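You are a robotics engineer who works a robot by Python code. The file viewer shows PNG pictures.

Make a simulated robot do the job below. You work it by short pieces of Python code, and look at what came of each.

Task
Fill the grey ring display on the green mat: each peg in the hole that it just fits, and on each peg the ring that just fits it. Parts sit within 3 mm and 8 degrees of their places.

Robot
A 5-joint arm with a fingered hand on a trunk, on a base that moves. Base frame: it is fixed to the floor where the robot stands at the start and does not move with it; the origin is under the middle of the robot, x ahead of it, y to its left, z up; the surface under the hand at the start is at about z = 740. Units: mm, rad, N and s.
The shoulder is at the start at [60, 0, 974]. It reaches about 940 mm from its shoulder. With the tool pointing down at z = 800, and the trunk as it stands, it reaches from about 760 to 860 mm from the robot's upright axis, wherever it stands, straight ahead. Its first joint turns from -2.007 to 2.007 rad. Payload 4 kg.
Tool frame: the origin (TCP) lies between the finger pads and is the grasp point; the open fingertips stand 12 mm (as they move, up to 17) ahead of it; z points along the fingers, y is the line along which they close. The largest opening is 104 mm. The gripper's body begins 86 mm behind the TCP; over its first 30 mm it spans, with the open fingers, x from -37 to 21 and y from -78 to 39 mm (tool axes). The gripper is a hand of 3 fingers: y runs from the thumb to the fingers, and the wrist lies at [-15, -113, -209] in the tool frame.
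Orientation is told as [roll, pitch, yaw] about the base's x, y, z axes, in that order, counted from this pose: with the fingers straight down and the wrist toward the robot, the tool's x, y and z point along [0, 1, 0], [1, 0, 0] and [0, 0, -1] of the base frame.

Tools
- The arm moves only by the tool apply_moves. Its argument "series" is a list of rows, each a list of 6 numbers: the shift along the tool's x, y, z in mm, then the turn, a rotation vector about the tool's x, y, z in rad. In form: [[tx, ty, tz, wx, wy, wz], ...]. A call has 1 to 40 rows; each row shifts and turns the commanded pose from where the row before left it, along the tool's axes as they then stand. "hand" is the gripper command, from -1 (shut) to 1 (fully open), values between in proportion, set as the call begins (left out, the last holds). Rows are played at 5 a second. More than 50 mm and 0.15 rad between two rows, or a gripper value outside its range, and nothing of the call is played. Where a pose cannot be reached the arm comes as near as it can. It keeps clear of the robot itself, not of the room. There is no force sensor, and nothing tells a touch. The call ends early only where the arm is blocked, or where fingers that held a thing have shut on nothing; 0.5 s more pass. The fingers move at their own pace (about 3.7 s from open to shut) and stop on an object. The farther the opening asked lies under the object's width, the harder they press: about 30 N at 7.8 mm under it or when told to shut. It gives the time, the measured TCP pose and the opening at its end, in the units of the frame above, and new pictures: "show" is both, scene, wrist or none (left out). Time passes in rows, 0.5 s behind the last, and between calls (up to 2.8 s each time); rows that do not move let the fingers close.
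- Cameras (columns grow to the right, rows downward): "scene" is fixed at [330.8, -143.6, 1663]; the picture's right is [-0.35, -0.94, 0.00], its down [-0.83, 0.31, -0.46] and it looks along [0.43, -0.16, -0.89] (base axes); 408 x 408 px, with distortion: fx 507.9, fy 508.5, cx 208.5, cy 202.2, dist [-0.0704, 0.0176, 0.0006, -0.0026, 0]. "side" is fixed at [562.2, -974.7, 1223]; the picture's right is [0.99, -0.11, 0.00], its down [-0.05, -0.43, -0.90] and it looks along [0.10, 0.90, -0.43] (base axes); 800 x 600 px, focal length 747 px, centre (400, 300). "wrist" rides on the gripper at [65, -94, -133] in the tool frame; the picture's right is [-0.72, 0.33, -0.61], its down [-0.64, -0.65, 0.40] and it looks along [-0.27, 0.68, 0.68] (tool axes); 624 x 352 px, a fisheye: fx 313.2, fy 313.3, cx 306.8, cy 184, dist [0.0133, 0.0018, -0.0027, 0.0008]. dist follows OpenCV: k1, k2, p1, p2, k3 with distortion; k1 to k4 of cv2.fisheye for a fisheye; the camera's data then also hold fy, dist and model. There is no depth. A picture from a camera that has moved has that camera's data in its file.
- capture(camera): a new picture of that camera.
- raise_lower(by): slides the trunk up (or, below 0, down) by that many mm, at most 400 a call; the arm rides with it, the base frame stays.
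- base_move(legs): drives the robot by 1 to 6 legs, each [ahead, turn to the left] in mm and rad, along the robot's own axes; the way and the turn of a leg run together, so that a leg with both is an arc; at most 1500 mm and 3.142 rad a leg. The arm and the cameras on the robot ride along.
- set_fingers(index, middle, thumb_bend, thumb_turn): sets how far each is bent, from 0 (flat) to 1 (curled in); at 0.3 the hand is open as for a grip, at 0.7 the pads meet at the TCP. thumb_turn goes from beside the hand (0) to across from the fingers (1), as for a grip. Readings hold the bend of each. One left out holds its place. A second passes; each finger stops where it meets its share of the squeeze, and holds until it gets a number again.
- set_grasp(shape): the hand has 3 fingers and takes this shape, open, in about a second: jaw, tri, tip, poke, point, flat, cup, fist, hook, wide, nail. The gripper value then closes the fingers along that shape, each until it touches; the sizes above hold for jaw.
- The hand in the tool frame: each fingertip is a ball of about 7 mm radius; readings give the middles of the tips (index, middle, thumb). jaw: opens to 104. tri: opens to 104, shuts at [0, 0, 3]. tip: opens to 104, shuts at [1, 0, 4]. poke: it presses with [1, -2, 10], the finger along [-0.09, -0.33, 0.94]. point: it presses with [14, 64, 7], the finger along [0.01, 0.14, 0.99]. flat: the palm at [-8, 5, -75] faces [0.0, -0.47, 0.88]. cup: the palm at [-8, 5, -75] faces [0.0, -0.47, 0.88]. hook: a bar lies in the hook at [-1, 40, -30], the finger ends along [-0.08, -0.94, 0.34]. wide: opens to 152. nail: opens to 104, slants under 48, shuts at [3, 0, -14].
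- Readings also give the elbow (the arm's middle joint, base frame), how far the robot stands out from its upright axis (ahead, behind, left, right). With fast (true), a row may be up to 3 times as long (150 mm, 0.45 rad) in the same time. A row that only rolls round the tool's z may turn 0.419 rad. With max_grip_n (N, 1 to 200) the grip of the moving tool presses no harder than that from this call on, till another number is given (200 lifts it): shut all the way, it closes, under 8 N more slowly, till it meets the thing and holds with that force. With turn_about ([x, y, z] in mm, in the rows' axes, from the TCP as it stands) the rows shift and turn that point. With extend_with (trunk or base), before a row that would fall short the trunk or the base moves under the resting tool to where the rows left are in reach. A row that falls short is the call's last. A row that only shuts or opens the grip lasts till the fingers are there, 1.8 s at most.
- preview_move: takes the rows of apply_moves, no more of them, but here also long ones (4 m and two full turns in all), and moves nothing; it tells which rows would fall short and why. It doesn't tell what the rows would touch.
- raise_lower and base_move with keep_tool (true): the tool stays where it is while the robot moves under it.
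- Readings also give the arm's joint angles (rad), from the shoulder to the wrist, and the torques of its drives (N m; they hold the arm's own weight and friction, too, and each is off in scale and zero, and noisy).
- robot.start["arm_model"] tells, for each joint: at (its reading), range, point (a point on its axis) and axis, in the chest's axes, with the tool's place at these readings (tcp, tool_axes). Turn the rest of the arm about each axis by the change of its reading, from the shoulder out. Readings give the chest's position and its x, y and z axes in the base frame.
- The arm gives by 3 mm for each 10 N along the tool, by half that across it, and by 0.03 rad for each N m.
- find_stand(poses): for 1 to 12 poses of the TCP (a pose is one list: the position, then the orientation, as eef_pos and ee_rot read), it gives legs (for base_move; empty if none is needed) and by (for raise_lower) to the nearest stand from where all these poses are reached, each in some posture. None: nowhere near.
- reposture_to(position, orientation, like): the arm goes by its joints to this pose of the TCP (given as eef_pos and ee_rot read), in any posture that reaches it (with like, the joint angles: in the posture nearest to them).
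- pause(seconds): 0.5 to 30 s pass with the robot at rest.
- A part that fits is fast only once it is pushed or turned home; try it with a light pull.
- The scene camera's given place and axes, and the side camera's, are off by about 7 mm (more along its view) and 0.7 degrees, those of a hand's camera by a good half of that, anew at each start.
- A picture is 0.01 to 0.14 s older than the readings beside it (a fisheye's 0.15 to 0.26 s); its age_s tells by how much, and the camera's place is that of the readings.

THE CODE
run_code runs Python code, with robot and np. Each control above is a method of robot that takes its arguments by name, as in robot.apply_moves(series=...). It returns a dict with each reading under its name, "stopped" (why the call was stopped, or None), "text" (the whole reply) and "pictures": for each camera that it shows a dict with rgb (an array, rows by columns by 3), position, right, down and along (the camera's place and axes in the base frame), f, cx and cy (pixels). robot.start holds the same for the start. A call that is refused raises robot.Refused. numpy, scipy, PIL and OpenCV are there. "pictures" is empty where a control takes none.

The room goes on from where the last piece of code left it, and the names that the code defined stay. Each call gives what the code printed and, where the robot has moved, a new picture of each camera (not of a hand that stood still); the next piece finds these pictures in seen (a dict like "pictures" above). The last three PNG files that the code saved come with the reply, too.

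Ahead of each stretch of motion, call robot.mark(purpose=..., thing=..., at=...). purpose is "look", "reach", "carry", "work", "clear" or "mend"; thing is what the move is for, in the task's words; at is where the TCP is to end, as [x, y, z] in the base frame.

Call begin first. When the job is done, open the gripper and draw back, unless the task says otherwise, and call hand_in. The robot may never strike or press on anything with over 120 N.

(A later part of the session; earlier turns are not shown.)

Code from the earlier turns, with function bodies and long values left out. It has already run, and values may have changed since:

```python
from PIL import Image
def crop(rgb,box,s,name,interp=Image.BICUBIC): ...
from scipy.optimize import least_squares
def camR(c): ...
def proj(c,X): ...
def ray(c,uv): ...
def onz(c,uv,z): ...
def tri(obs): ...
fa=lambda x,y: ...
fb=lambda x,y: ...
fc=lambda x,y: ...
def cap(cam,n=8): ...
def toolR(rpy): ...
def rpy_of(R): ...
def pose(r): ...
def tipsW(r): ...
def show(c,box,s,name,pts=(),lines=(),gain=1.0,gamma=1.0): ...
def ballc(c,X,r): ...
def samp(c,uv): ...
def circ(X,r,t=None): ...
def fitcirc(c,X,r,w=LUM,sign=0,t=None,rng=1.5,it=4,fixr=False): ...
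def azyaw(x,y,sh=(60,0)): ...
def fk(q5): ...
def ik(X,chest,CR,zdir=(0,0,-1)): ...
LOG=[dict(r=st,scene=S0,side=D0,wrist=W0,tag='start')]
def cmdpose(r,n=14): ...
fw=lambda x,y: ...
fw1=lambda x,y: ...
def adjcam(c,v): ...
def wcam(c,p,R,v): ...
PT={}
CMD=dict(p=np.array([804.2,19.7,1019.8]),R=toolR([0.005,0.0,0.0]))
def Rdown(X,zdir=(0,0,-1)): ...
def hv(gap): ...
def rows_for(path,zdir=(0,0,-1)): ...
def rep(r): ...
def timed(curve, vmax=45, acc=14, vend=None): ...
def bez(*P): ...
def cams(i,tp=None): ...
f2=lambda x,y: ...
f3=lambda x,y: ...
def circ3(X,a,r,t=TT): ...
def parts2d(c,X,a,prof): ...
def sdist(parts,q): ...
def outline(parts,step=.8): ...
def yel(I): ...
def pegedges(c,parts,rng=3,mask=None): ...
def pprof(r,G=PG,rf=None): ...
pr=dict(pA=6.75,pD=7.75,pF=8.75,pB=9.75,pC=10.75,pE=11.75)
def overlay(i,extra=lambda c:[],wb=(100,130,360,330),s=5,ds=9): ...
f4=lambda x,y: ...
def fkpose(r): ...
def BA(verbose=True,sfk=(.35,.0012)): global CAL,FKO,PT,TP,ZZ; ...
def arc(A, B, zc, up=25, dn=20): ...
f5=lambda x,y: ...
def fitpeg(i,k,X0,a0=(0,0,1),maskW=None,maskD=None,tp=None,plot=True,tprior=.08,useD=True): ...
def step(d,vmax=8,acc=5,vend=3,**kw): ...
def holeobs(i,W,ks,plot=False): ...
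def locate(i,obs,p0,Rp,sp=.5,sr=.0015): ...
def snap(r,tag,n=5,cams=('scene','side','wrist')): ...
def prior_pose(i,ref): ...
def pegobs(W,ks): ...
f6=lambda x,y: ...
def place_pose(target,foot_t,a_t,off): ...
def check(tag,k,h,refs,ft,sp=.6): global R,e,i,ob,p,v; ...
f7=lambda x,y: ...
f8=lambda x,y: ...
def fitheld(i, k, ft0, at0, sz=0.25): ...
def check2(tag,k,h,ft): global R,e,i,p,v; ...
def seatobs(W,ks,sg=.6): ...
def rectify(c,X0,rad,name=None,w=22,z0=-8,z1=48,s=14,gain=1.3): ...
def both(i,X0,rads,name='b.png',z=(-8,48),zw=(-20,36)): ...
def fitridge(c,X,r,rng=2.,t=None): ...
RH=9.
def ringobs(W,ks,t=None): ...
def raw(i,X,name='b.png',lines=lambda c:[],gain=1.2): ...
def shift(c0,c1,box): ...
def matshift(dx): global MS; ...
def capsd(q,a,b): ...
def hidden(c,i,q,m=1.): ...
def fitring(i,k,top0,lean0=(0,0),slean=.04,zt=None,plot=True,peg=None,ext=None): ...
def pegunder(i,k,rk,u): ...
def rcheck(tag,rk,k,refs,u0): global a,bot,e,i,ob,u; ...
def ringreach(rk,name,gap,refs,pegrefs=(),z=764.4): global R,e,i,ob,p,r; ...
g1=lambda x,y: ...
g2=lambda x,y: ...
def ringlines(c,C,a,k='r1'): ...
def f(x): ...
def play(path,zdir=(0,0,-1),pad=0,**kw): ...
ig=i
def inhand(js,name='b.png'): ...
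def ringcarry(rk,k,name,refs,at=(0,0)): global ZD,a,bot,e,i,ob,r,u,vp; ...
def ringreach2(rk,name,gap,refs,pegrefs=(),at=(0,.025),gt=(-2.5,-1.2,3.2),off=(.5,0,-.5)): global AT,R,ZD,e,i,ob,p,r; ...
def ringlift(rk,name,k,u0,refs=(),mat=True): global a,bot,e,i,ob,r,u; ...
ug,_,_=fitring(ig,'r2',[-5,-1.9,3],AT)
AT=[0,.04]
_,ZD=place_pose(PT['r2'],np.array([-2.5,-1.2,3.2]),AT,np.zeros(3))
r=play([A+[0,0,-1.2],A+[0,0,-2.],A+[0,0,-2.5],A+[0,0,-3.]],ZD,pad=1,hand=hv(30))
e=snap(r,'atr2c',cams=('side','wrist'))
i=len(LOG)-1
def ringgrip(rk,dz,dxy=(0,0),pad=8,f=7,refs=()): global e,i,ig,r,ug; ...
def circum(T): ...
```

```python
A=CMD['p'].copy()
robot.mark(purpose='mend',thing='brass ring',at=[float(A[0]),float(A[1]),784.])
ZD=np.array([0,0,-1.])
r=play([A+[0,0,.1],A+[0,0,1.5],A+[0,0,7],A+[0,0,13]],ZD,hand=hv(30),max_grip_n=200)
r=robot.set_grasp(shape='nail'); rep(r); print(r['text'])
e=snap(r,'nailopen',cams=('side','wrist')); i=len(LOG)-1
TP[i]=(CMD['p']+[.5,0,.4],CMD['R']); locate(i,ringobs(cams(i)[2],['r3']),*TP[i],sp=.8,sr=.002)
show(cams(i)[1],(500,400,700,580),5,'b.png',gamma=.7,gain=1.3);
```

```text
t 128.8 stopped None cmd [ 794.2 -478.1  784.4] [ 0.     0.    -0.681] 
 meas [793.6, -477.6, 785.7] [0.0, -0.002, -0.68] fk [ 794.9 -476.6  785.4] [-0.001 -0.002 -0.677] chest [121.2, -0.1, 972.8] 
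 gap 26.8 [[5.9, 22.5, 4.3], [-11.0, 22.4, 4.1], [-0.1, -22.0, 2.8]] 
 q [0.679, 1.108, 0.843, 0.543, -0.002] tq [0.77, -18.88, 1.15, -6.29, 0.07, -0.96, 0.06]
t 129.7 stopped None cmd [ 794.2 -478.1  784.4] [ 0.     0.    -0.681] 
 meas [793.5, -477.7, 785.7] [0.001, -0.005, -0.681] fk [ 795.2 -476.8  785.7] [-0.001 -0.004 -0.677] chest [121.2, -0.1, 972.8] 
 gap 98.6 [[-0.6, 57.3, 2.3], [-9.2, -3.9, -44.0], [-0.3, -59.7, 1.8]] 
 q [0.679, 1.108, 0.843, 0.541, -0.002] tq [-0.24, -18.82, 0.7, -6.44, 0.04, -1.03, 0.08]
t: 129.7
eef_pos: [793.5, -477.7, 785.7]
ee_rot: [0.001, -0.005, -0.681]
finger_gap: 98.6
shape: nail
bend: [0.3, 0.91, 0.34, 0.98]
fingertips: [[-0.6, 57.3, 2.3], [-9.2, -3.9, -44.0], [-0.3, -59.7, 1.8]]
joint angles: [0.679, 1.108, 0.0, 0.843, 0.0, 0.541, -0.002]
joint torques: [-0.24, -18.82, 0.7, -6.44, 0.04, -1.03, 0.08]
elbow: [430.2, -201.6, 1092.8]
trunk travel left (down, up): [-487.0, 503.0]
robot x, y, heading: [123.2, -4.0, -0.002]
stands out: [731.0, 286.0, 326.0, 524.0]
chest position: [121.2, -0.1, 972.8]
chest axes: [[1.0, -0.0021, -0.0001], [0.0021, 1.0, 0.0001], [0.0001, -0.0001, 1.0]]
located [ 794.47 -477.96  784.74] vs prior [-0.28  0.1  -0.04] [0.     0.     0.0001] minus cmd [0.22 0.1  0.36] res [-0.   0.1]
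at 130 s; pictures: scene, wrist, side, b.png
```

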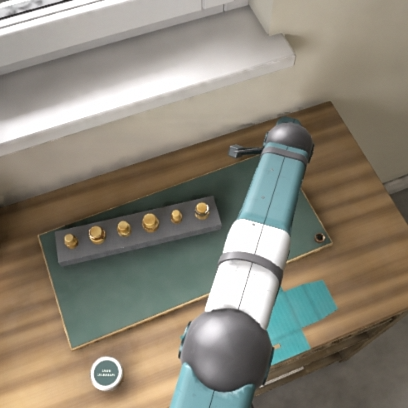

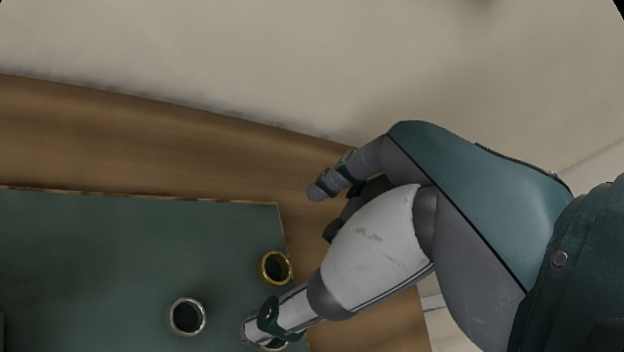

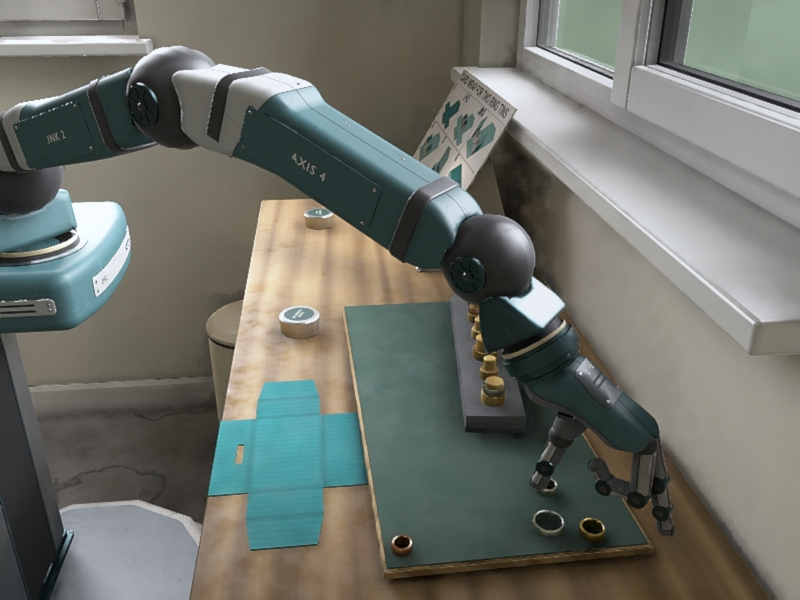

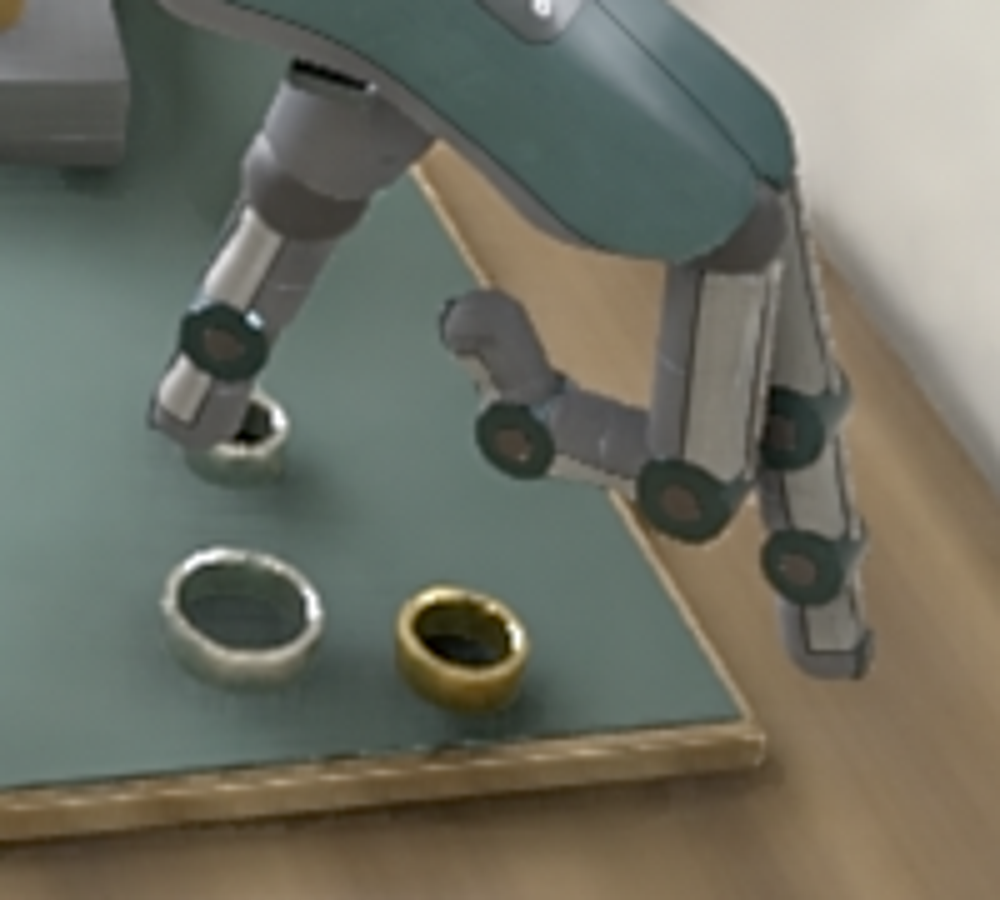

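```python
p,R=TP[i]; u,bot,a=fitring(i,'r2',R.T@(np.array([789.3,-480,760.1])-p),[0,0],plot=False); u,bot,a=fitring(i,'r2',u[:3],[0,0])
PT['r2']=bot+[0,0,RH]
X=np.r_[PT['r2'][:2],772.5]; X=X-Rdown(X)@np.array([2.,-1.,0])-[.3,0,0]
robot.mark(purpose='reach',thing='brass ring',at=[float(X[0]),float(X[1]),745.])
A=CMD['p'].copy(); path=[A+(X-A)*f for f in np.linspace(0,1,13)[1:]]
r=play(path,ZD,hand=hv(32),pad=2)
e=snap(r,'nail32',cams=('side','wrist')); i=len(LOG)-1
TP[i]=prior_pose(i,i-1); locate(i,ringobs(cams(i)[2],['r3','r2']),*TP[i],sp=.8,sr=.002)
show(cams(i)[1],(520,410,680,570),6,'b.png',gamma=.7,gain=1.3);
```

```text
r2 top in tool [-4.76 -3.06 24.6 ] lean [0.004 0.03 ] world axis [ 0.026 -0.016  1.   ] bottom [ 788.86 -479.58  751.15] sd [0.097 0.112 0.144 0.017 0.021] [72, 72, 26]
r2 top in tool [-4.76 -3.06 24.6 ] lean [0.004 0.03 ] world axis [ 0.026 -0.016  1.   ] bottom [ 788.86 -479.58  751.15] sd [0.097 0.112 0.144 0.017 0.021] [72, 72, 26]
t 132.6 stopped None cmd [ 788.1 -481.8  772.5] [ 0.    0.   -0.69] 
 meas [787.6, -482.1, 772.9] [0.0, -0.003, -0.689] fk [ 788.  -479.9  772.3] [-0.     0.    -0.688] chest [121.2, -0.1, 972.8] 
 gap 32.1 [[2.0, 22.4, -13.8], [-9.3, -4.1, -46.9], [1.6, -23.8, -15.4]] 
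 q [0.688, 1.112, 0.873, 0.511, 0.0] tq [-0.37, -18.74, 1.0, -6.31, 0.08, -0.98, 0.1]
located [ 787.68 -481.21  772.8 ] vs prior [-0.61  0.45 -0.07] [-0.0001 -0.     -0.0006] minus cmd [-0.39  0.54  0.3 ] res [-0.5 -0.3  0.5  0.6]
at 133 s; pictures: scene, wrist, side, a.png, b.png
```

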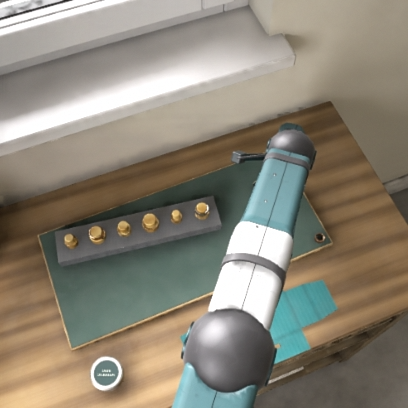

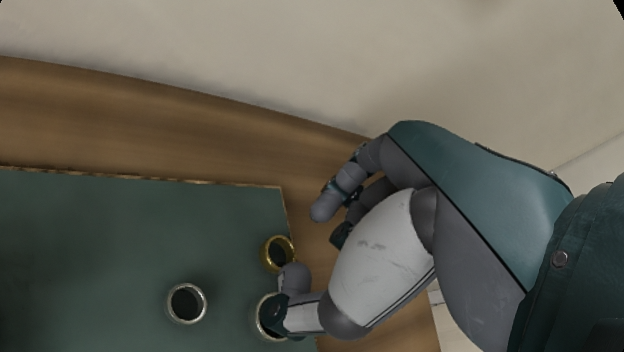

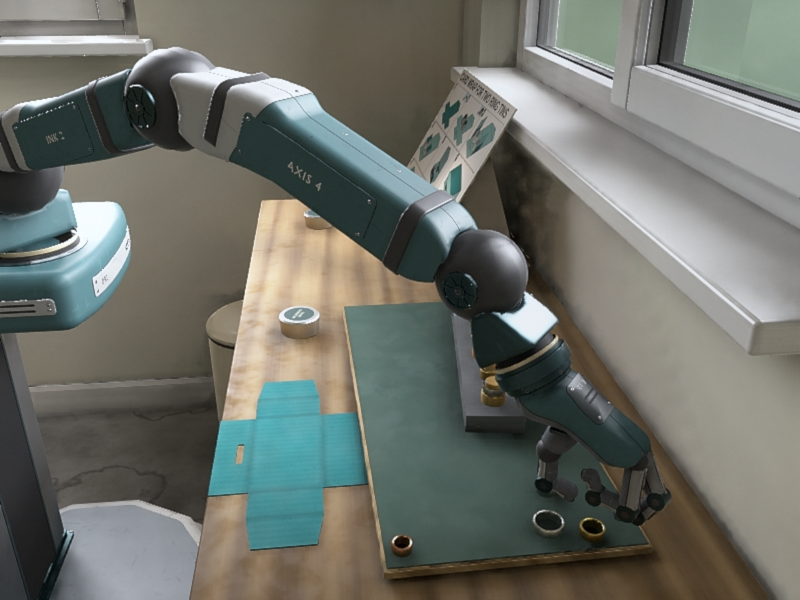

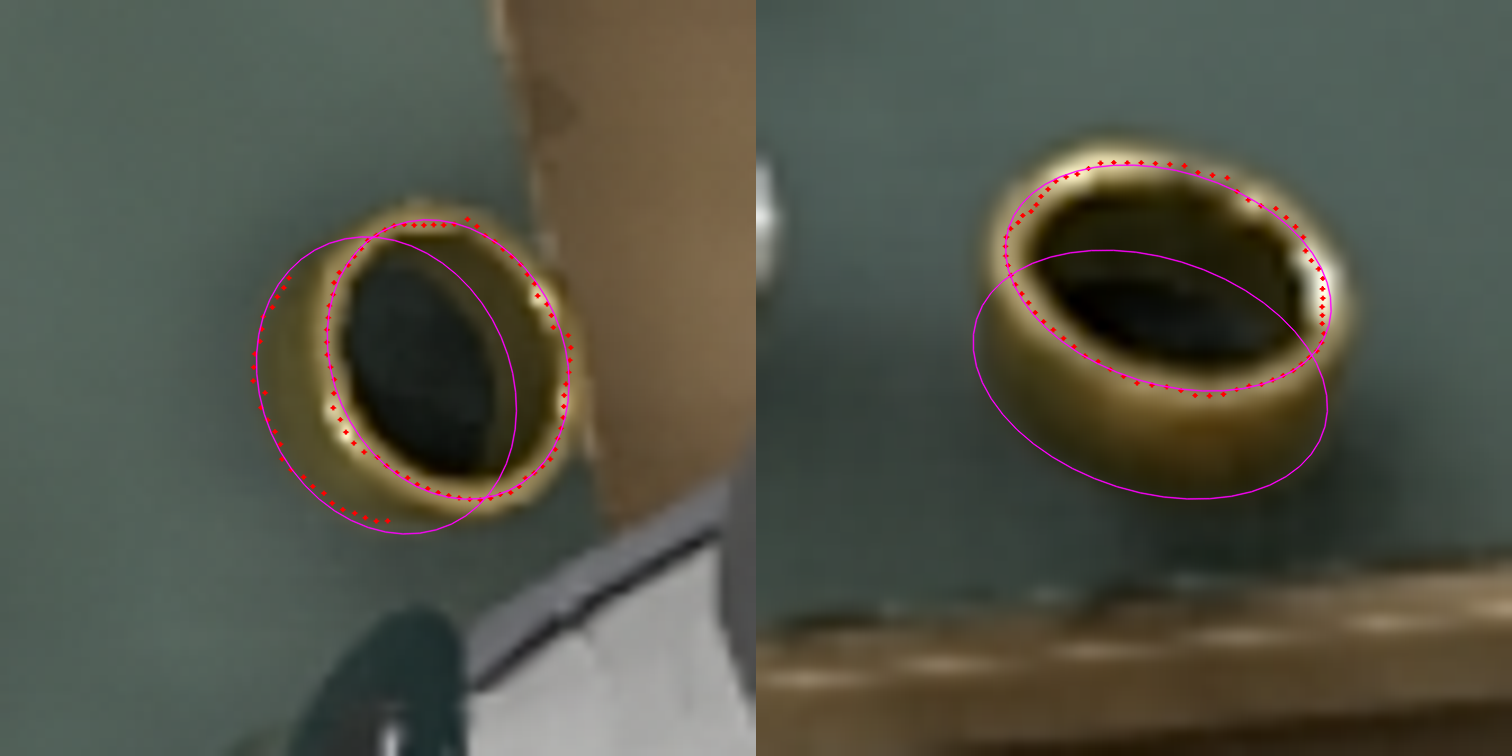

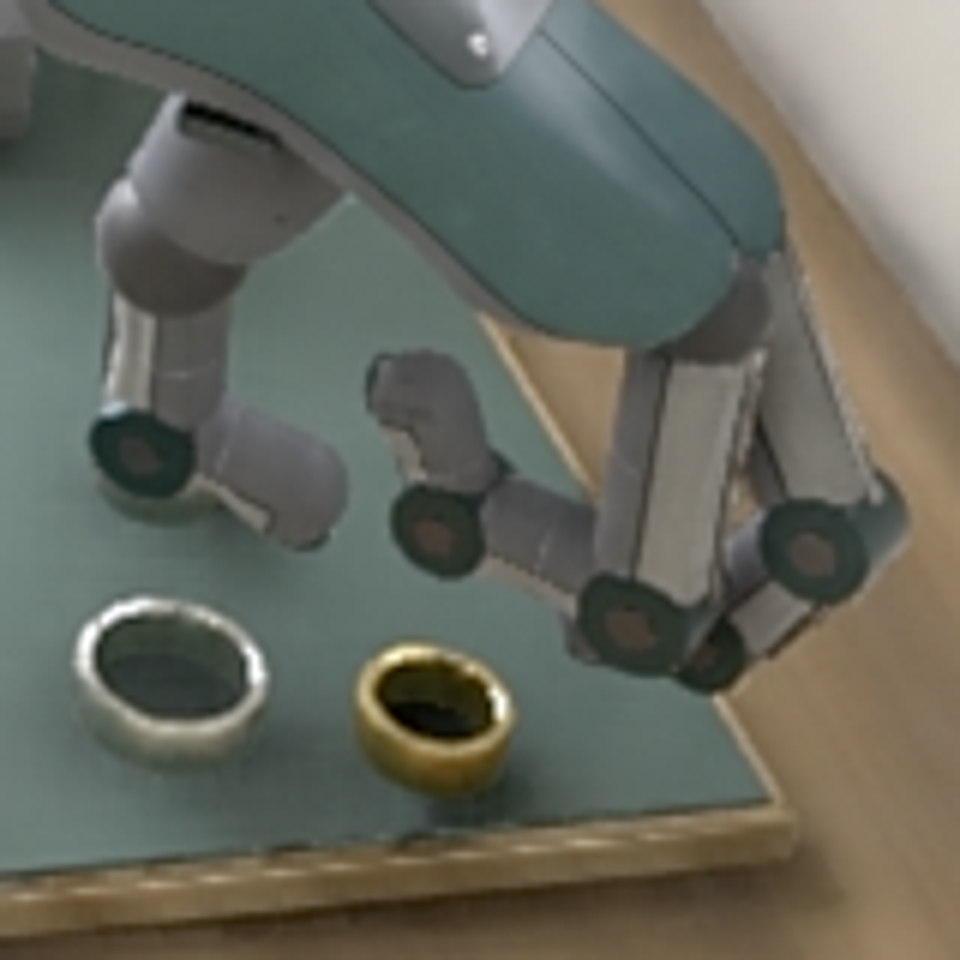

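```python
S,D,W,p,R=cams(i); T=np.array(r['fingertips'])
def sph(c,X,rad):
    v=X-c['position']; v/=np.linalg.norm(v); return proj(c,circ3(X,v,rad,np.linspace(0,2*np.pi,49)))
def tl(c,P): return proj(c,np.array([p+R@np.array(x) for x in P]))
ims=[]
for c,Tk,hw,s in((D,T[2],22,14),(D,T[0],22,14),(W,T[2],28,11),(W,T[0],28,11)):
    uu=proj(c,p+R@Tk)[0].astype(int)
    ims.append(show(c,(uu[0]-hw,uu[1]-hw,uu[0]+hw,uu[1]+hw),s,None,lines=[sph(c,p+R@Tk,7),tl(c,[Tk+[0,-10,0],Tk+[0,10,0]]),tl(c,[Tk+[0,0,0],Tk+[0,0,10]])],gamma=.65,gain=1.5))
Image.fromarray(np.concatenate([np.concatenate(ims[:2],1),np.concatenate(ims[2:],1)],0)).save('a.png')
j=57; S,D,W,p,R=cams(j); T=np.array(LOG[j]['r']['fingertips']); ims=[]
for c,Tk,hw,s in((D,T[2],22,14),(D,T[1],22,14),(W,T[2],28,11),(W,T[0],28,11)):
    uu=proj(c,p+R@Tk)[0].astype(int)
    ims.append(show(c,(uu[0]-hw,uu[1]-hw,uu[0]+hw,uu[1]+hw),s,None,lines=[sph(c,p+R@Tk,7),tl(c,[Tk+[0,-10,0],Tk+[0,10,0]]),tl(c,[Tk+[0,0,0],Tk+[0,0,10]])],gamma=.65,gain=1.5))
Image.fromarray(np.concatenate([np.concatenate(ims[:2],1),np.concatenate(ims[2:],1)],0)).save('b.png')
```

```text
at 133 s; pictures: a.png, b.png
```

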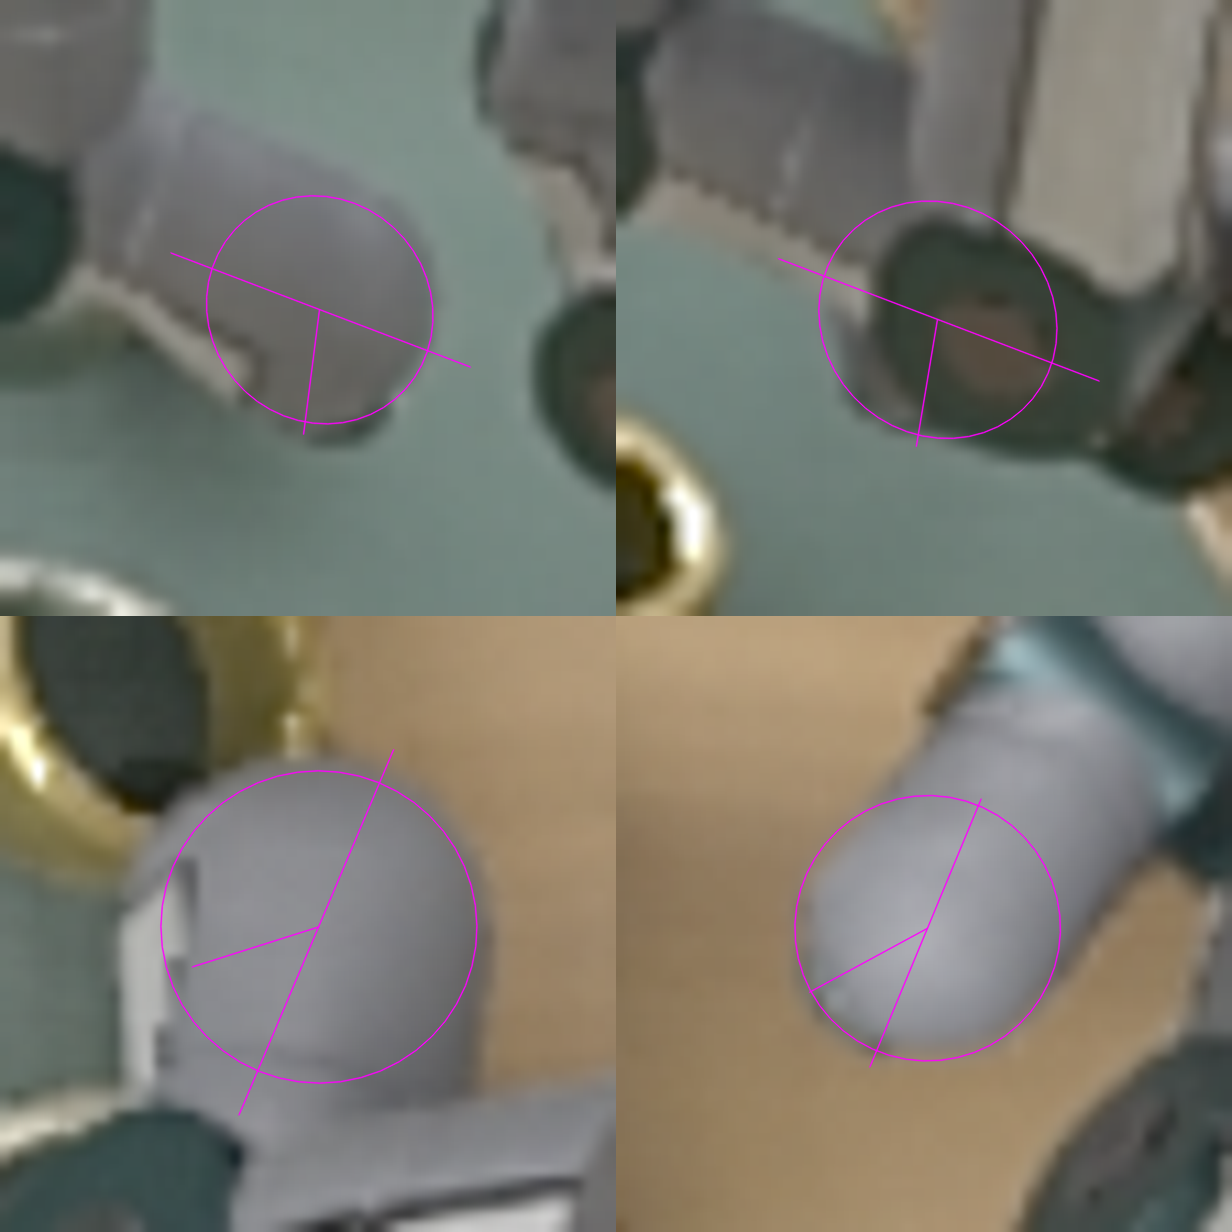

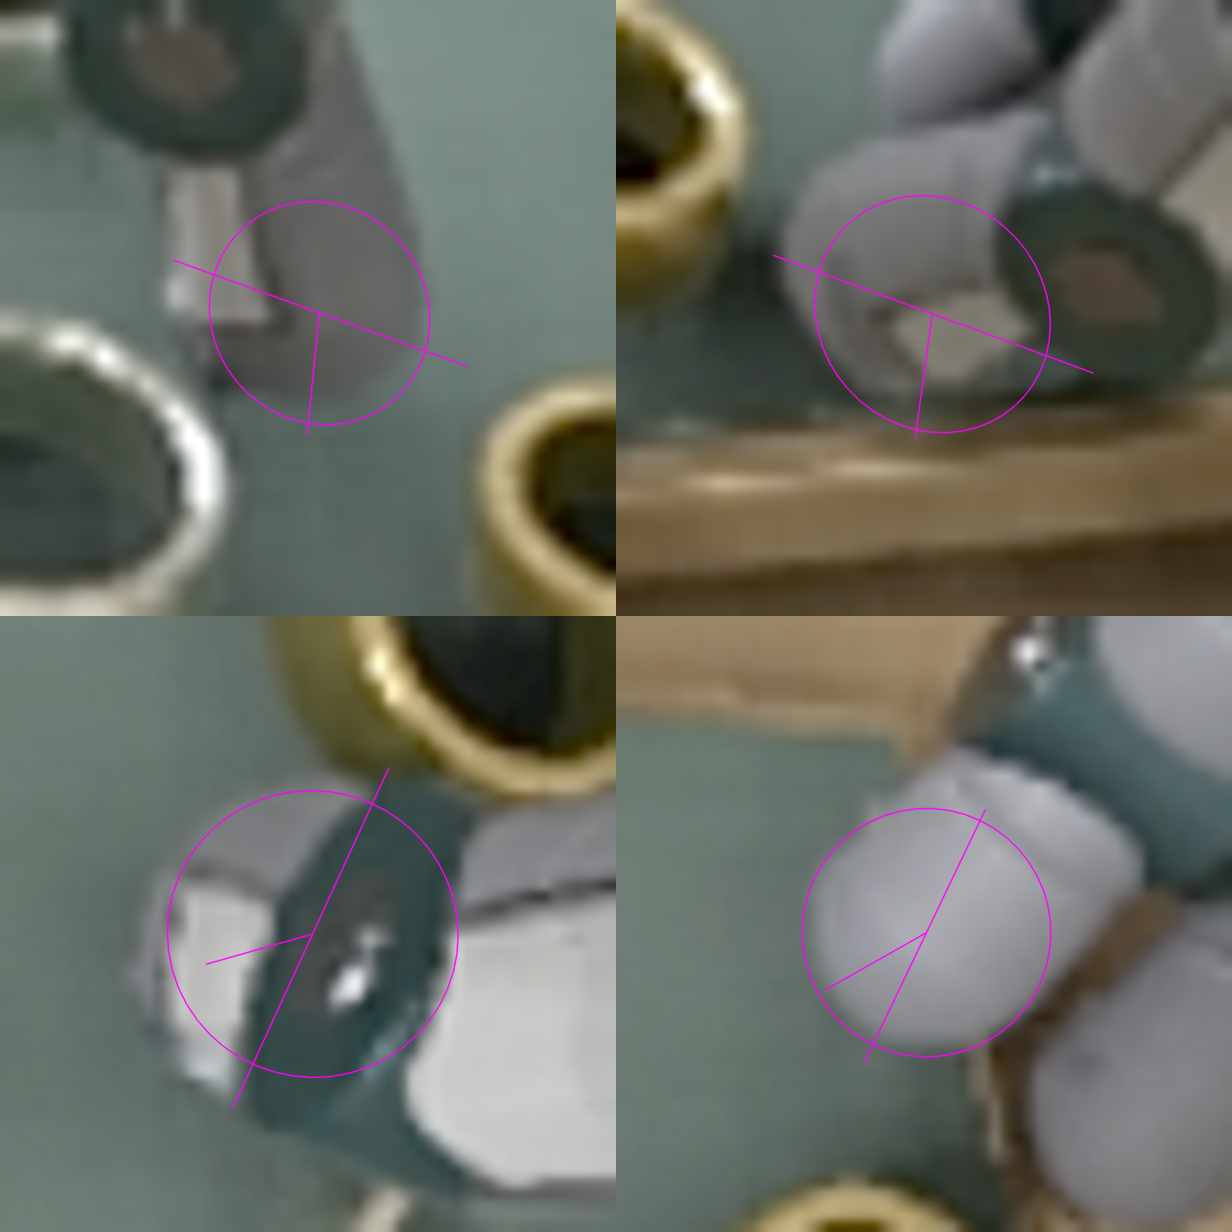

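```python
i=len(LOG)-1; S,D,W,p,R=cams(i)
def onplane(c,uv,x):
    o=least_squares(lambda v:proj(c,p+R@np.r_[x,v])[0]-uv,[0.,-20.]); return np.r_[x,o.x]
DIP=onplane(D,np.array([520+437/6,410+530/6]),-16.); PIP=onplane(D,np.array([520+630/6,410+620/6]),-18.); TIPJ=onplane(D,np.array([520+142/6,410+452/6]),-6.)
print(DIP.round(1),PIP.round(1),TIPJ.round(1))
DIP[0]=-9.5; PIP[0]=-10.5
_hid_jaw=hidden
def hidden(c,i,q,m=1.):
    if LOG[i]['r']['shape']!='nail': return _hid_jaw(c,i,q,m)
    p,R=TP[i]; T=np.array(LOG[i]['r']['fingertips'])+[.4,-1.1,-1.1]; w=lambda x:p+R@x; out=np.zeros(len(q),bool)
    segs=[(T[2],T[2]+[0,-24,-10],8.)]
    if c.get('model')=='fisheye': segs+=[(T[0]+[0,0,-1.5],T[0]+[0,16,-9],5.5)]
    else: segs=[(T[2]+[0,0,-1],T[2]+[0,-24,-10],7.),(T[0],T[0]+[0,16,-9],6.3),(T[1],DIP,7.),(DIP,PIP,8.),(PIP,PIP+[0,0,-40],9.)]
    for a,b,rad in segs:
        out|=capsd(q,proj(c,w(a))[0],proj(c,w(b))[0])<rad*c['f']/np.linalg.norm(w((a+b)/2)-c['position'])+m
    return out
NG=np.array([2.6,-1.1,-11.2])
t0=R.T@(PT['r2']-p); u,bot,a=fitring(i,'r2',t0,[0,0],plot=False); d=R@((t0+u[:3])/2-NG); print(t0,d)
step(d,vmax=7,acc=4,vend=2.5,zdir=ZD,pad=2,hand=hv(25))
e=snap(r,'nailat',cams=('side','wrist')); i=len(LOG)-1
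TP[i]=prior_pose(i,i-1); locate(i,ringobs(cams(i)[2],['r3']),*TP[i],sp=.8,sr=.002)
p,R=TP[i]; u,bot,a=fitring(i,'r2',R.T@(PT['r2']-p),[0,0]); raw(i,bot,gain=1.5)
```

```text
[-16.    1.7 -32.5] [-18.   29.9 -31.4] [ -6.  -45.7 -18.3]
r2 top in tool [ 2.12  0.16 12.65] lean [-0.009  0.034] world axis [ 0.02  -0.029  0.999] bottom [ 788.97 -479.42  751.15] sd [0.107 0.12  0.145 0.018 0.022] [54, 72, 25]
[ 2.0147491  -0.13134609 12.64145585] [  0.52031718  -1.12057057 -23.84637012]
t 134.4 stopped None cmd [ 788.6 -482.9  748.7] [ 0.    0.   -0.69] 
 meas [788.5, -482.9, 751.5] [0.0, -0.001, -0.689] fk [ 788.7 -481.6  750. ] [-0.001  0.    -0.687] chest [121.0, 0.1, 972.8] 
 gap 25.2 [[2.2, 19.2, -14.4], [-9.3, -4.1, -46.9], [2.7, -19.6, -15.1]] 
 q [0.689, 1.154, 0.857, 0.485, -0.002] tq [-0.26, -17.17, 0.94, -4.99, 0.09, -0.52, 0.06]
located [ 788.24 -483.14  749.22] vs prior [ 0.04 -0.81  0.27] [0.0002 0.     0.0001] minus cmd [-0.34 -0.26  0.57] res [ 0.2 -0. ]
r2 top in tool [  3.29  -1.46 -10.61] lean [0.056 0.005] world axis [0.039 0.04  0.998] bottom [ 788.87 -480.04  750.84] sd [0.137 0.169 0.189 0.024 0.023] [54, 40, 15]
at 134 s; pictures: scene, wrist, side, a.png, b.png
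```

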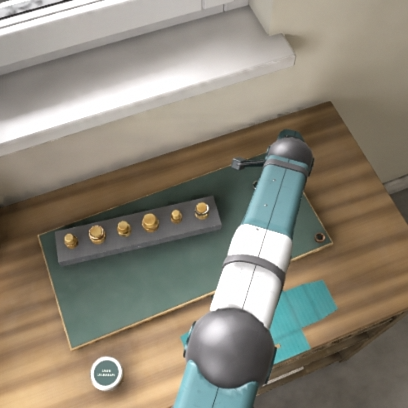

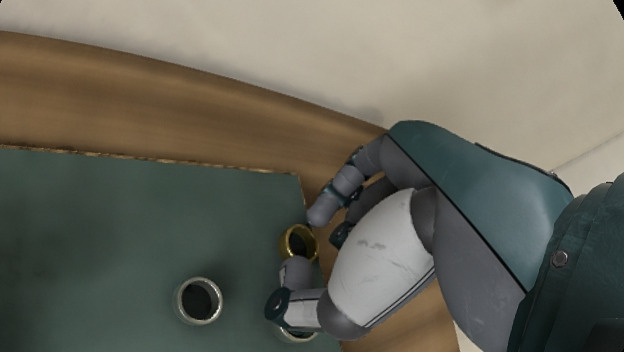

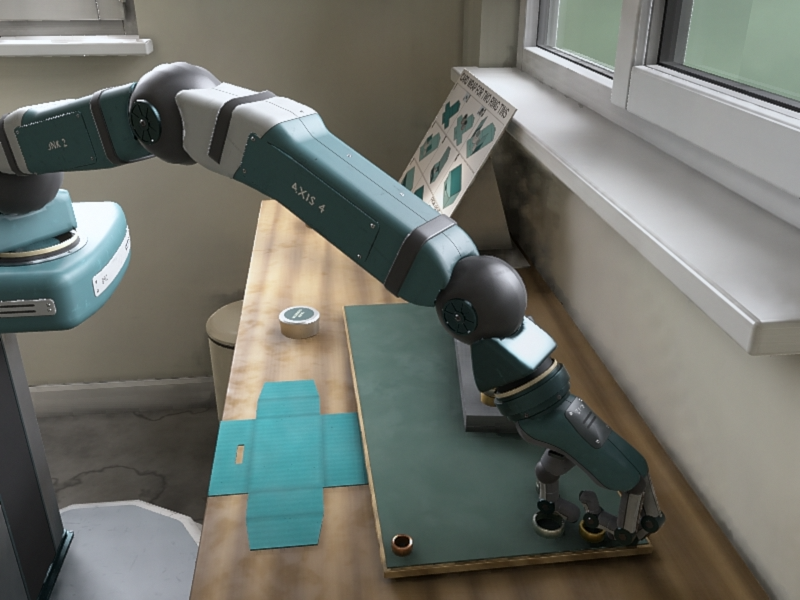

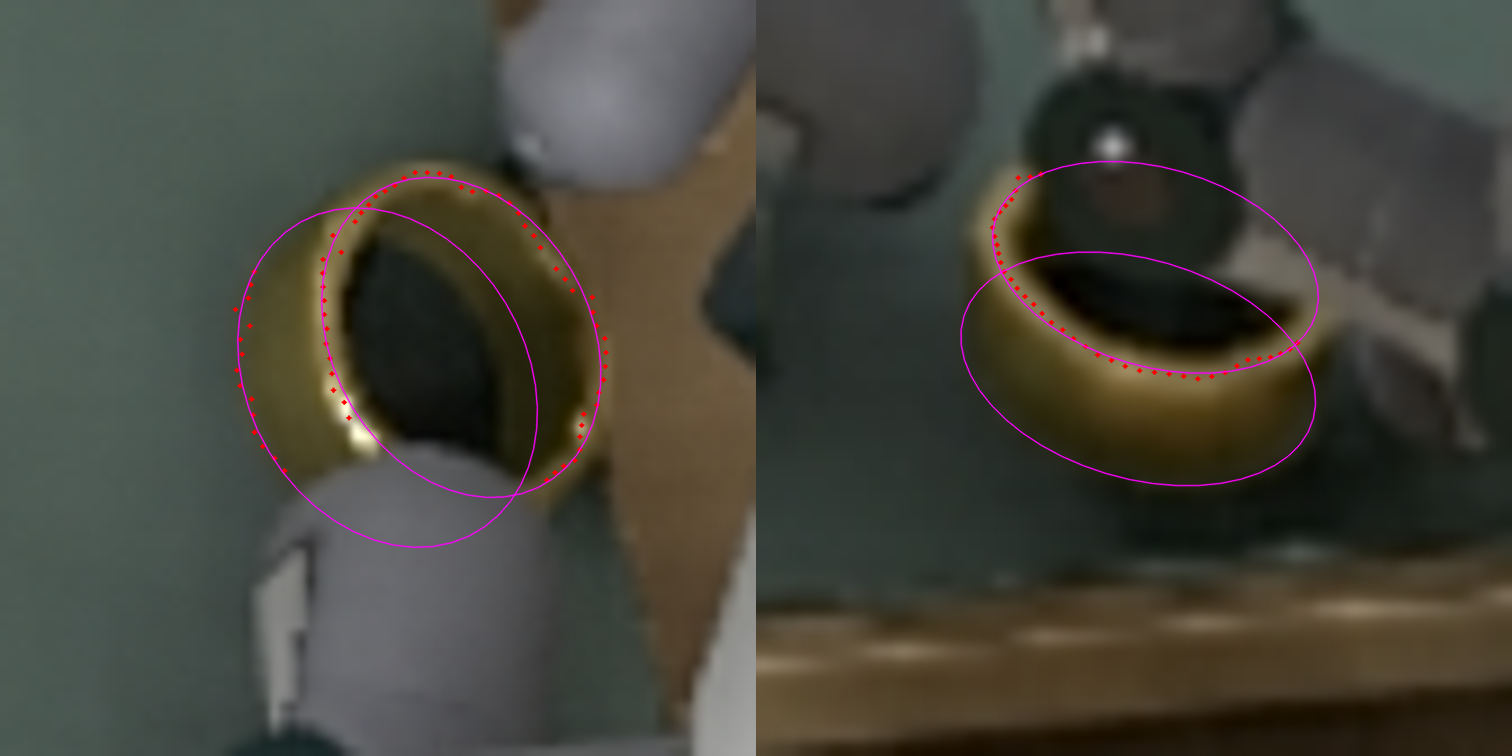

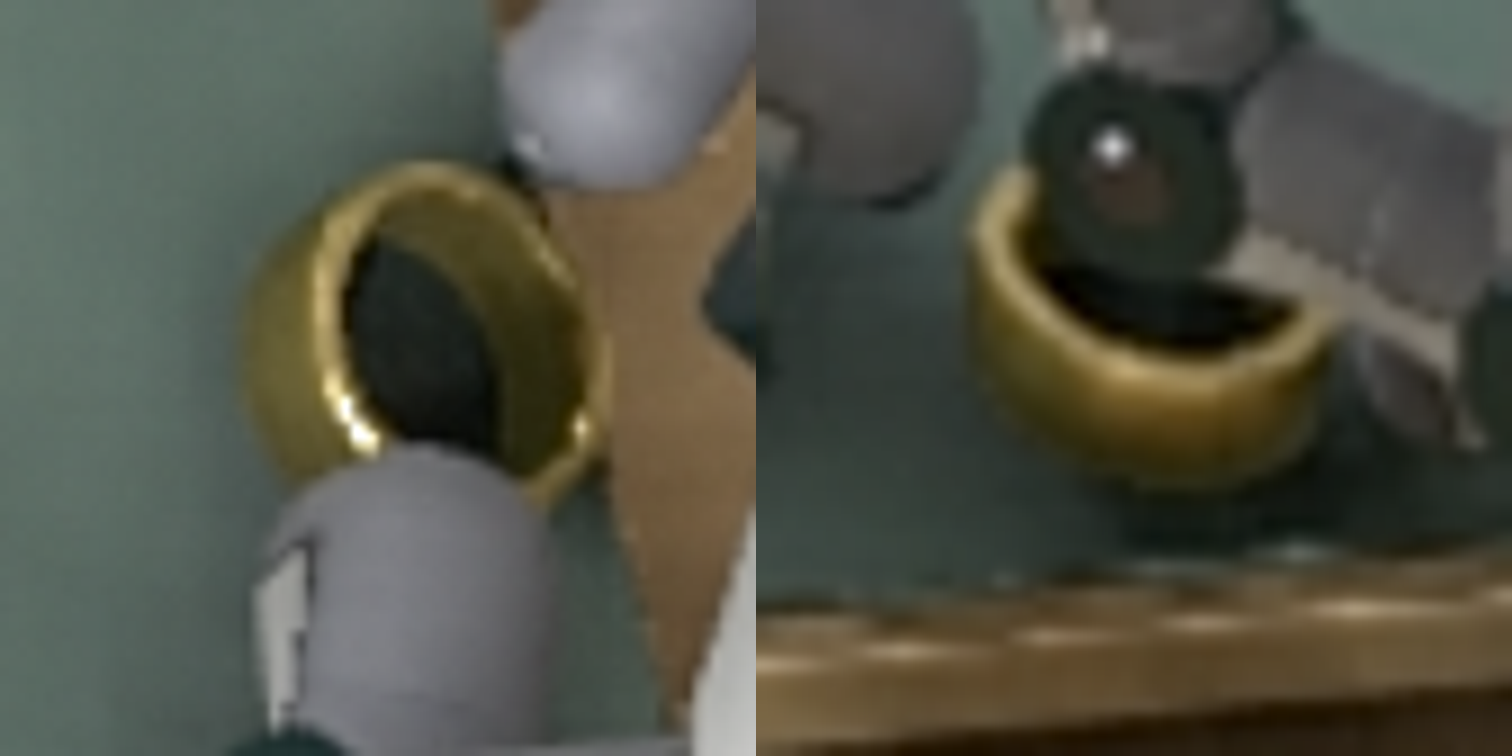

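```python
Image.fromarray(np.concatenate([show(cams(j)[1],(520,480,670,565),10,None,gamma=.65,gain=1.5) for j in (i-1,i)],0)).save('a.png')
print(shift(LOG[i-1]['side'],LOG[i]['side'],(530,524,566,542)))
for j in range(50,i+1): print(j,LOG[j]['tag'],LOG[j]['r']['joint torques'][1::2],np.round(LOG[j]['cmd'][0],1))
```

```text
[0.24104632 0.14030383]
50 atr1b [-16.53, -5.25, -1.2] [ 820.4 -244.5  763.6]
51 gripr1b [-15.29, -4.67, -0.72] [ 820.4 -244.5  760.6]
52 liftr1 [-16.17, -5.43, -1.18] [ 820.4 -244.5  769.6]
53 overpC [-13.91, -5.22, -1.11] [770.4 -88.3 816.7]
54 onC [-13.31, -5.34, -0.95] [770.2 -88.3 809.2]
55 r1down [-13.79, -4.74, -1.19] [770.3 -88.5 798.9]
56 r1rel [-13.42, -4.89, -1.07] [770.3 -88.5 798.9]
57 atr2 [-19.44, -5.76, -1.11] [ 794.9 -474.6  764.4]
58 gripr2 [-17.28, -5.5, -1.04] [ 794.9 -474.6  760.9]
59 liftr2 [-18.89, -6.3, -1.14] [ 794.9 -474.6  770.4]
60 setr2 [-18.92, -6.43, -0.99] [ 794.9 -474.6  767.4]
61 atr2b [-19.06, -5.69, -1.2] [ 794.2 -478.1  762.5]
62 atr2c [-19.06, -5.69, -1.2] [ 794.2 -478.1  762.5]
63 gripr2 [-17.3, -5.36, -0.79] [ 794.2 -478.1  761.9]
64 liftr2 [-19.4, -6.11, -1.16] [ 794.2 -478.1  771.4]
65 nailopen [-18.82, -6.44, -1.03] [ 794.2 -478.1  784.4]
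66 nail32 [-18.74, -6.31, -0.98] [ 788.1 -481.8  772.5]
67 nailat [-17.17, -4.99, -0.52] [ 788.6 -482.9  748.7]
at 134 s; pictures: a.png
```

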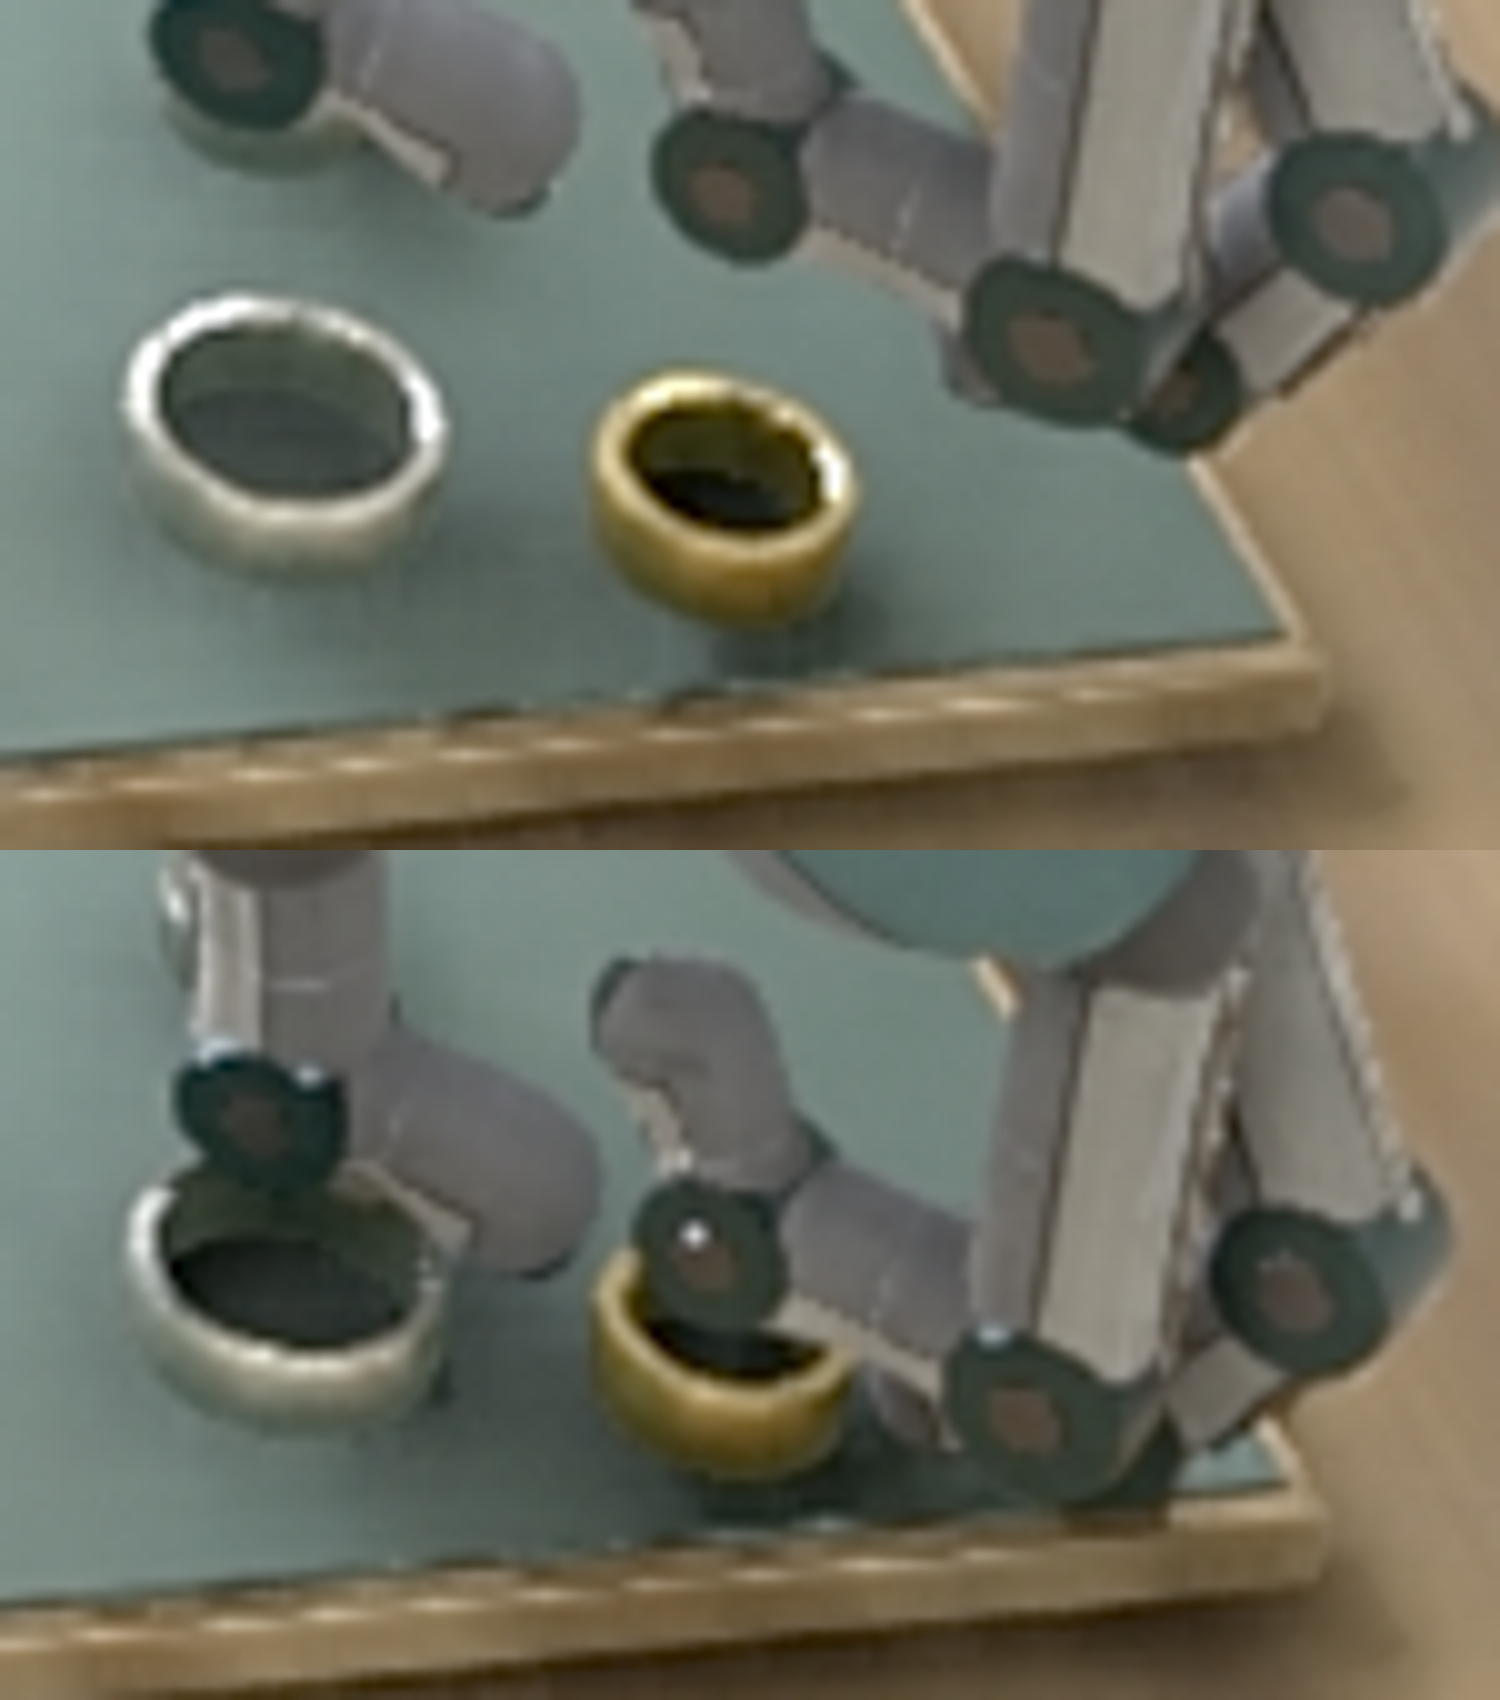

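```python
r=robot.apply_moves(series=[[0.]*6],hand=-1,max_grip_n=5); rep(r)
e=snap(r,'nailgrip',cams=('side','wrist')); ig=i=len(LOG)-1
TP[i]=prior_pose(i,i-1); locate(i,ringobs(cams(i)[2],['r3']),*TP[i],sp=.8,sr=.002)
ug,bot,a=fitring(i,'r2',u[:3],[0,0]); raw(i,bot,gain=1.5)
```

```text
t 135.5 stopped None cmd [ 788.6 -482.9  748.7] [ 0.    0.   -0.69] 
 meas [788.4, -482.9, 751.2] [0.0, -0.003, -0.689] fk [ 788.8 -481.6  750.5] [-0.001 -0.002 -0.687] chest [120.9, 0.1, 972.8] 
 gap 17.3 [[2.6, 14.9, -14.7], [-9.8, -4.0, -51.5], [2.1, -17.0, -14.8]] 
 q [0.689, 1.152, 0.86, 0.482, -0.002] tq [-0.21, -17.05, 0.87, -4.57, 0.06, -0.69, 0.06]
located [ 788.28 -483.18  749.24] vs prior [ 0.04 -0.04  0.02] [ 0.  0. -0.] minus cmd [-0.3  -0.3   0.58] res [ 0. -0.]
r2 top in tool [  3.17  -2.33 -11.07] lean [0.017 0.045] world axis [ 0.046 -0.016  0.999] bottom [ 788.1  -479.12  751.32] sd [0.142 0.187 0.213 0.023 0.028] [49, 39, 14]
at 136 s; pictures: scene, wrist, side, a.png, b.png
```

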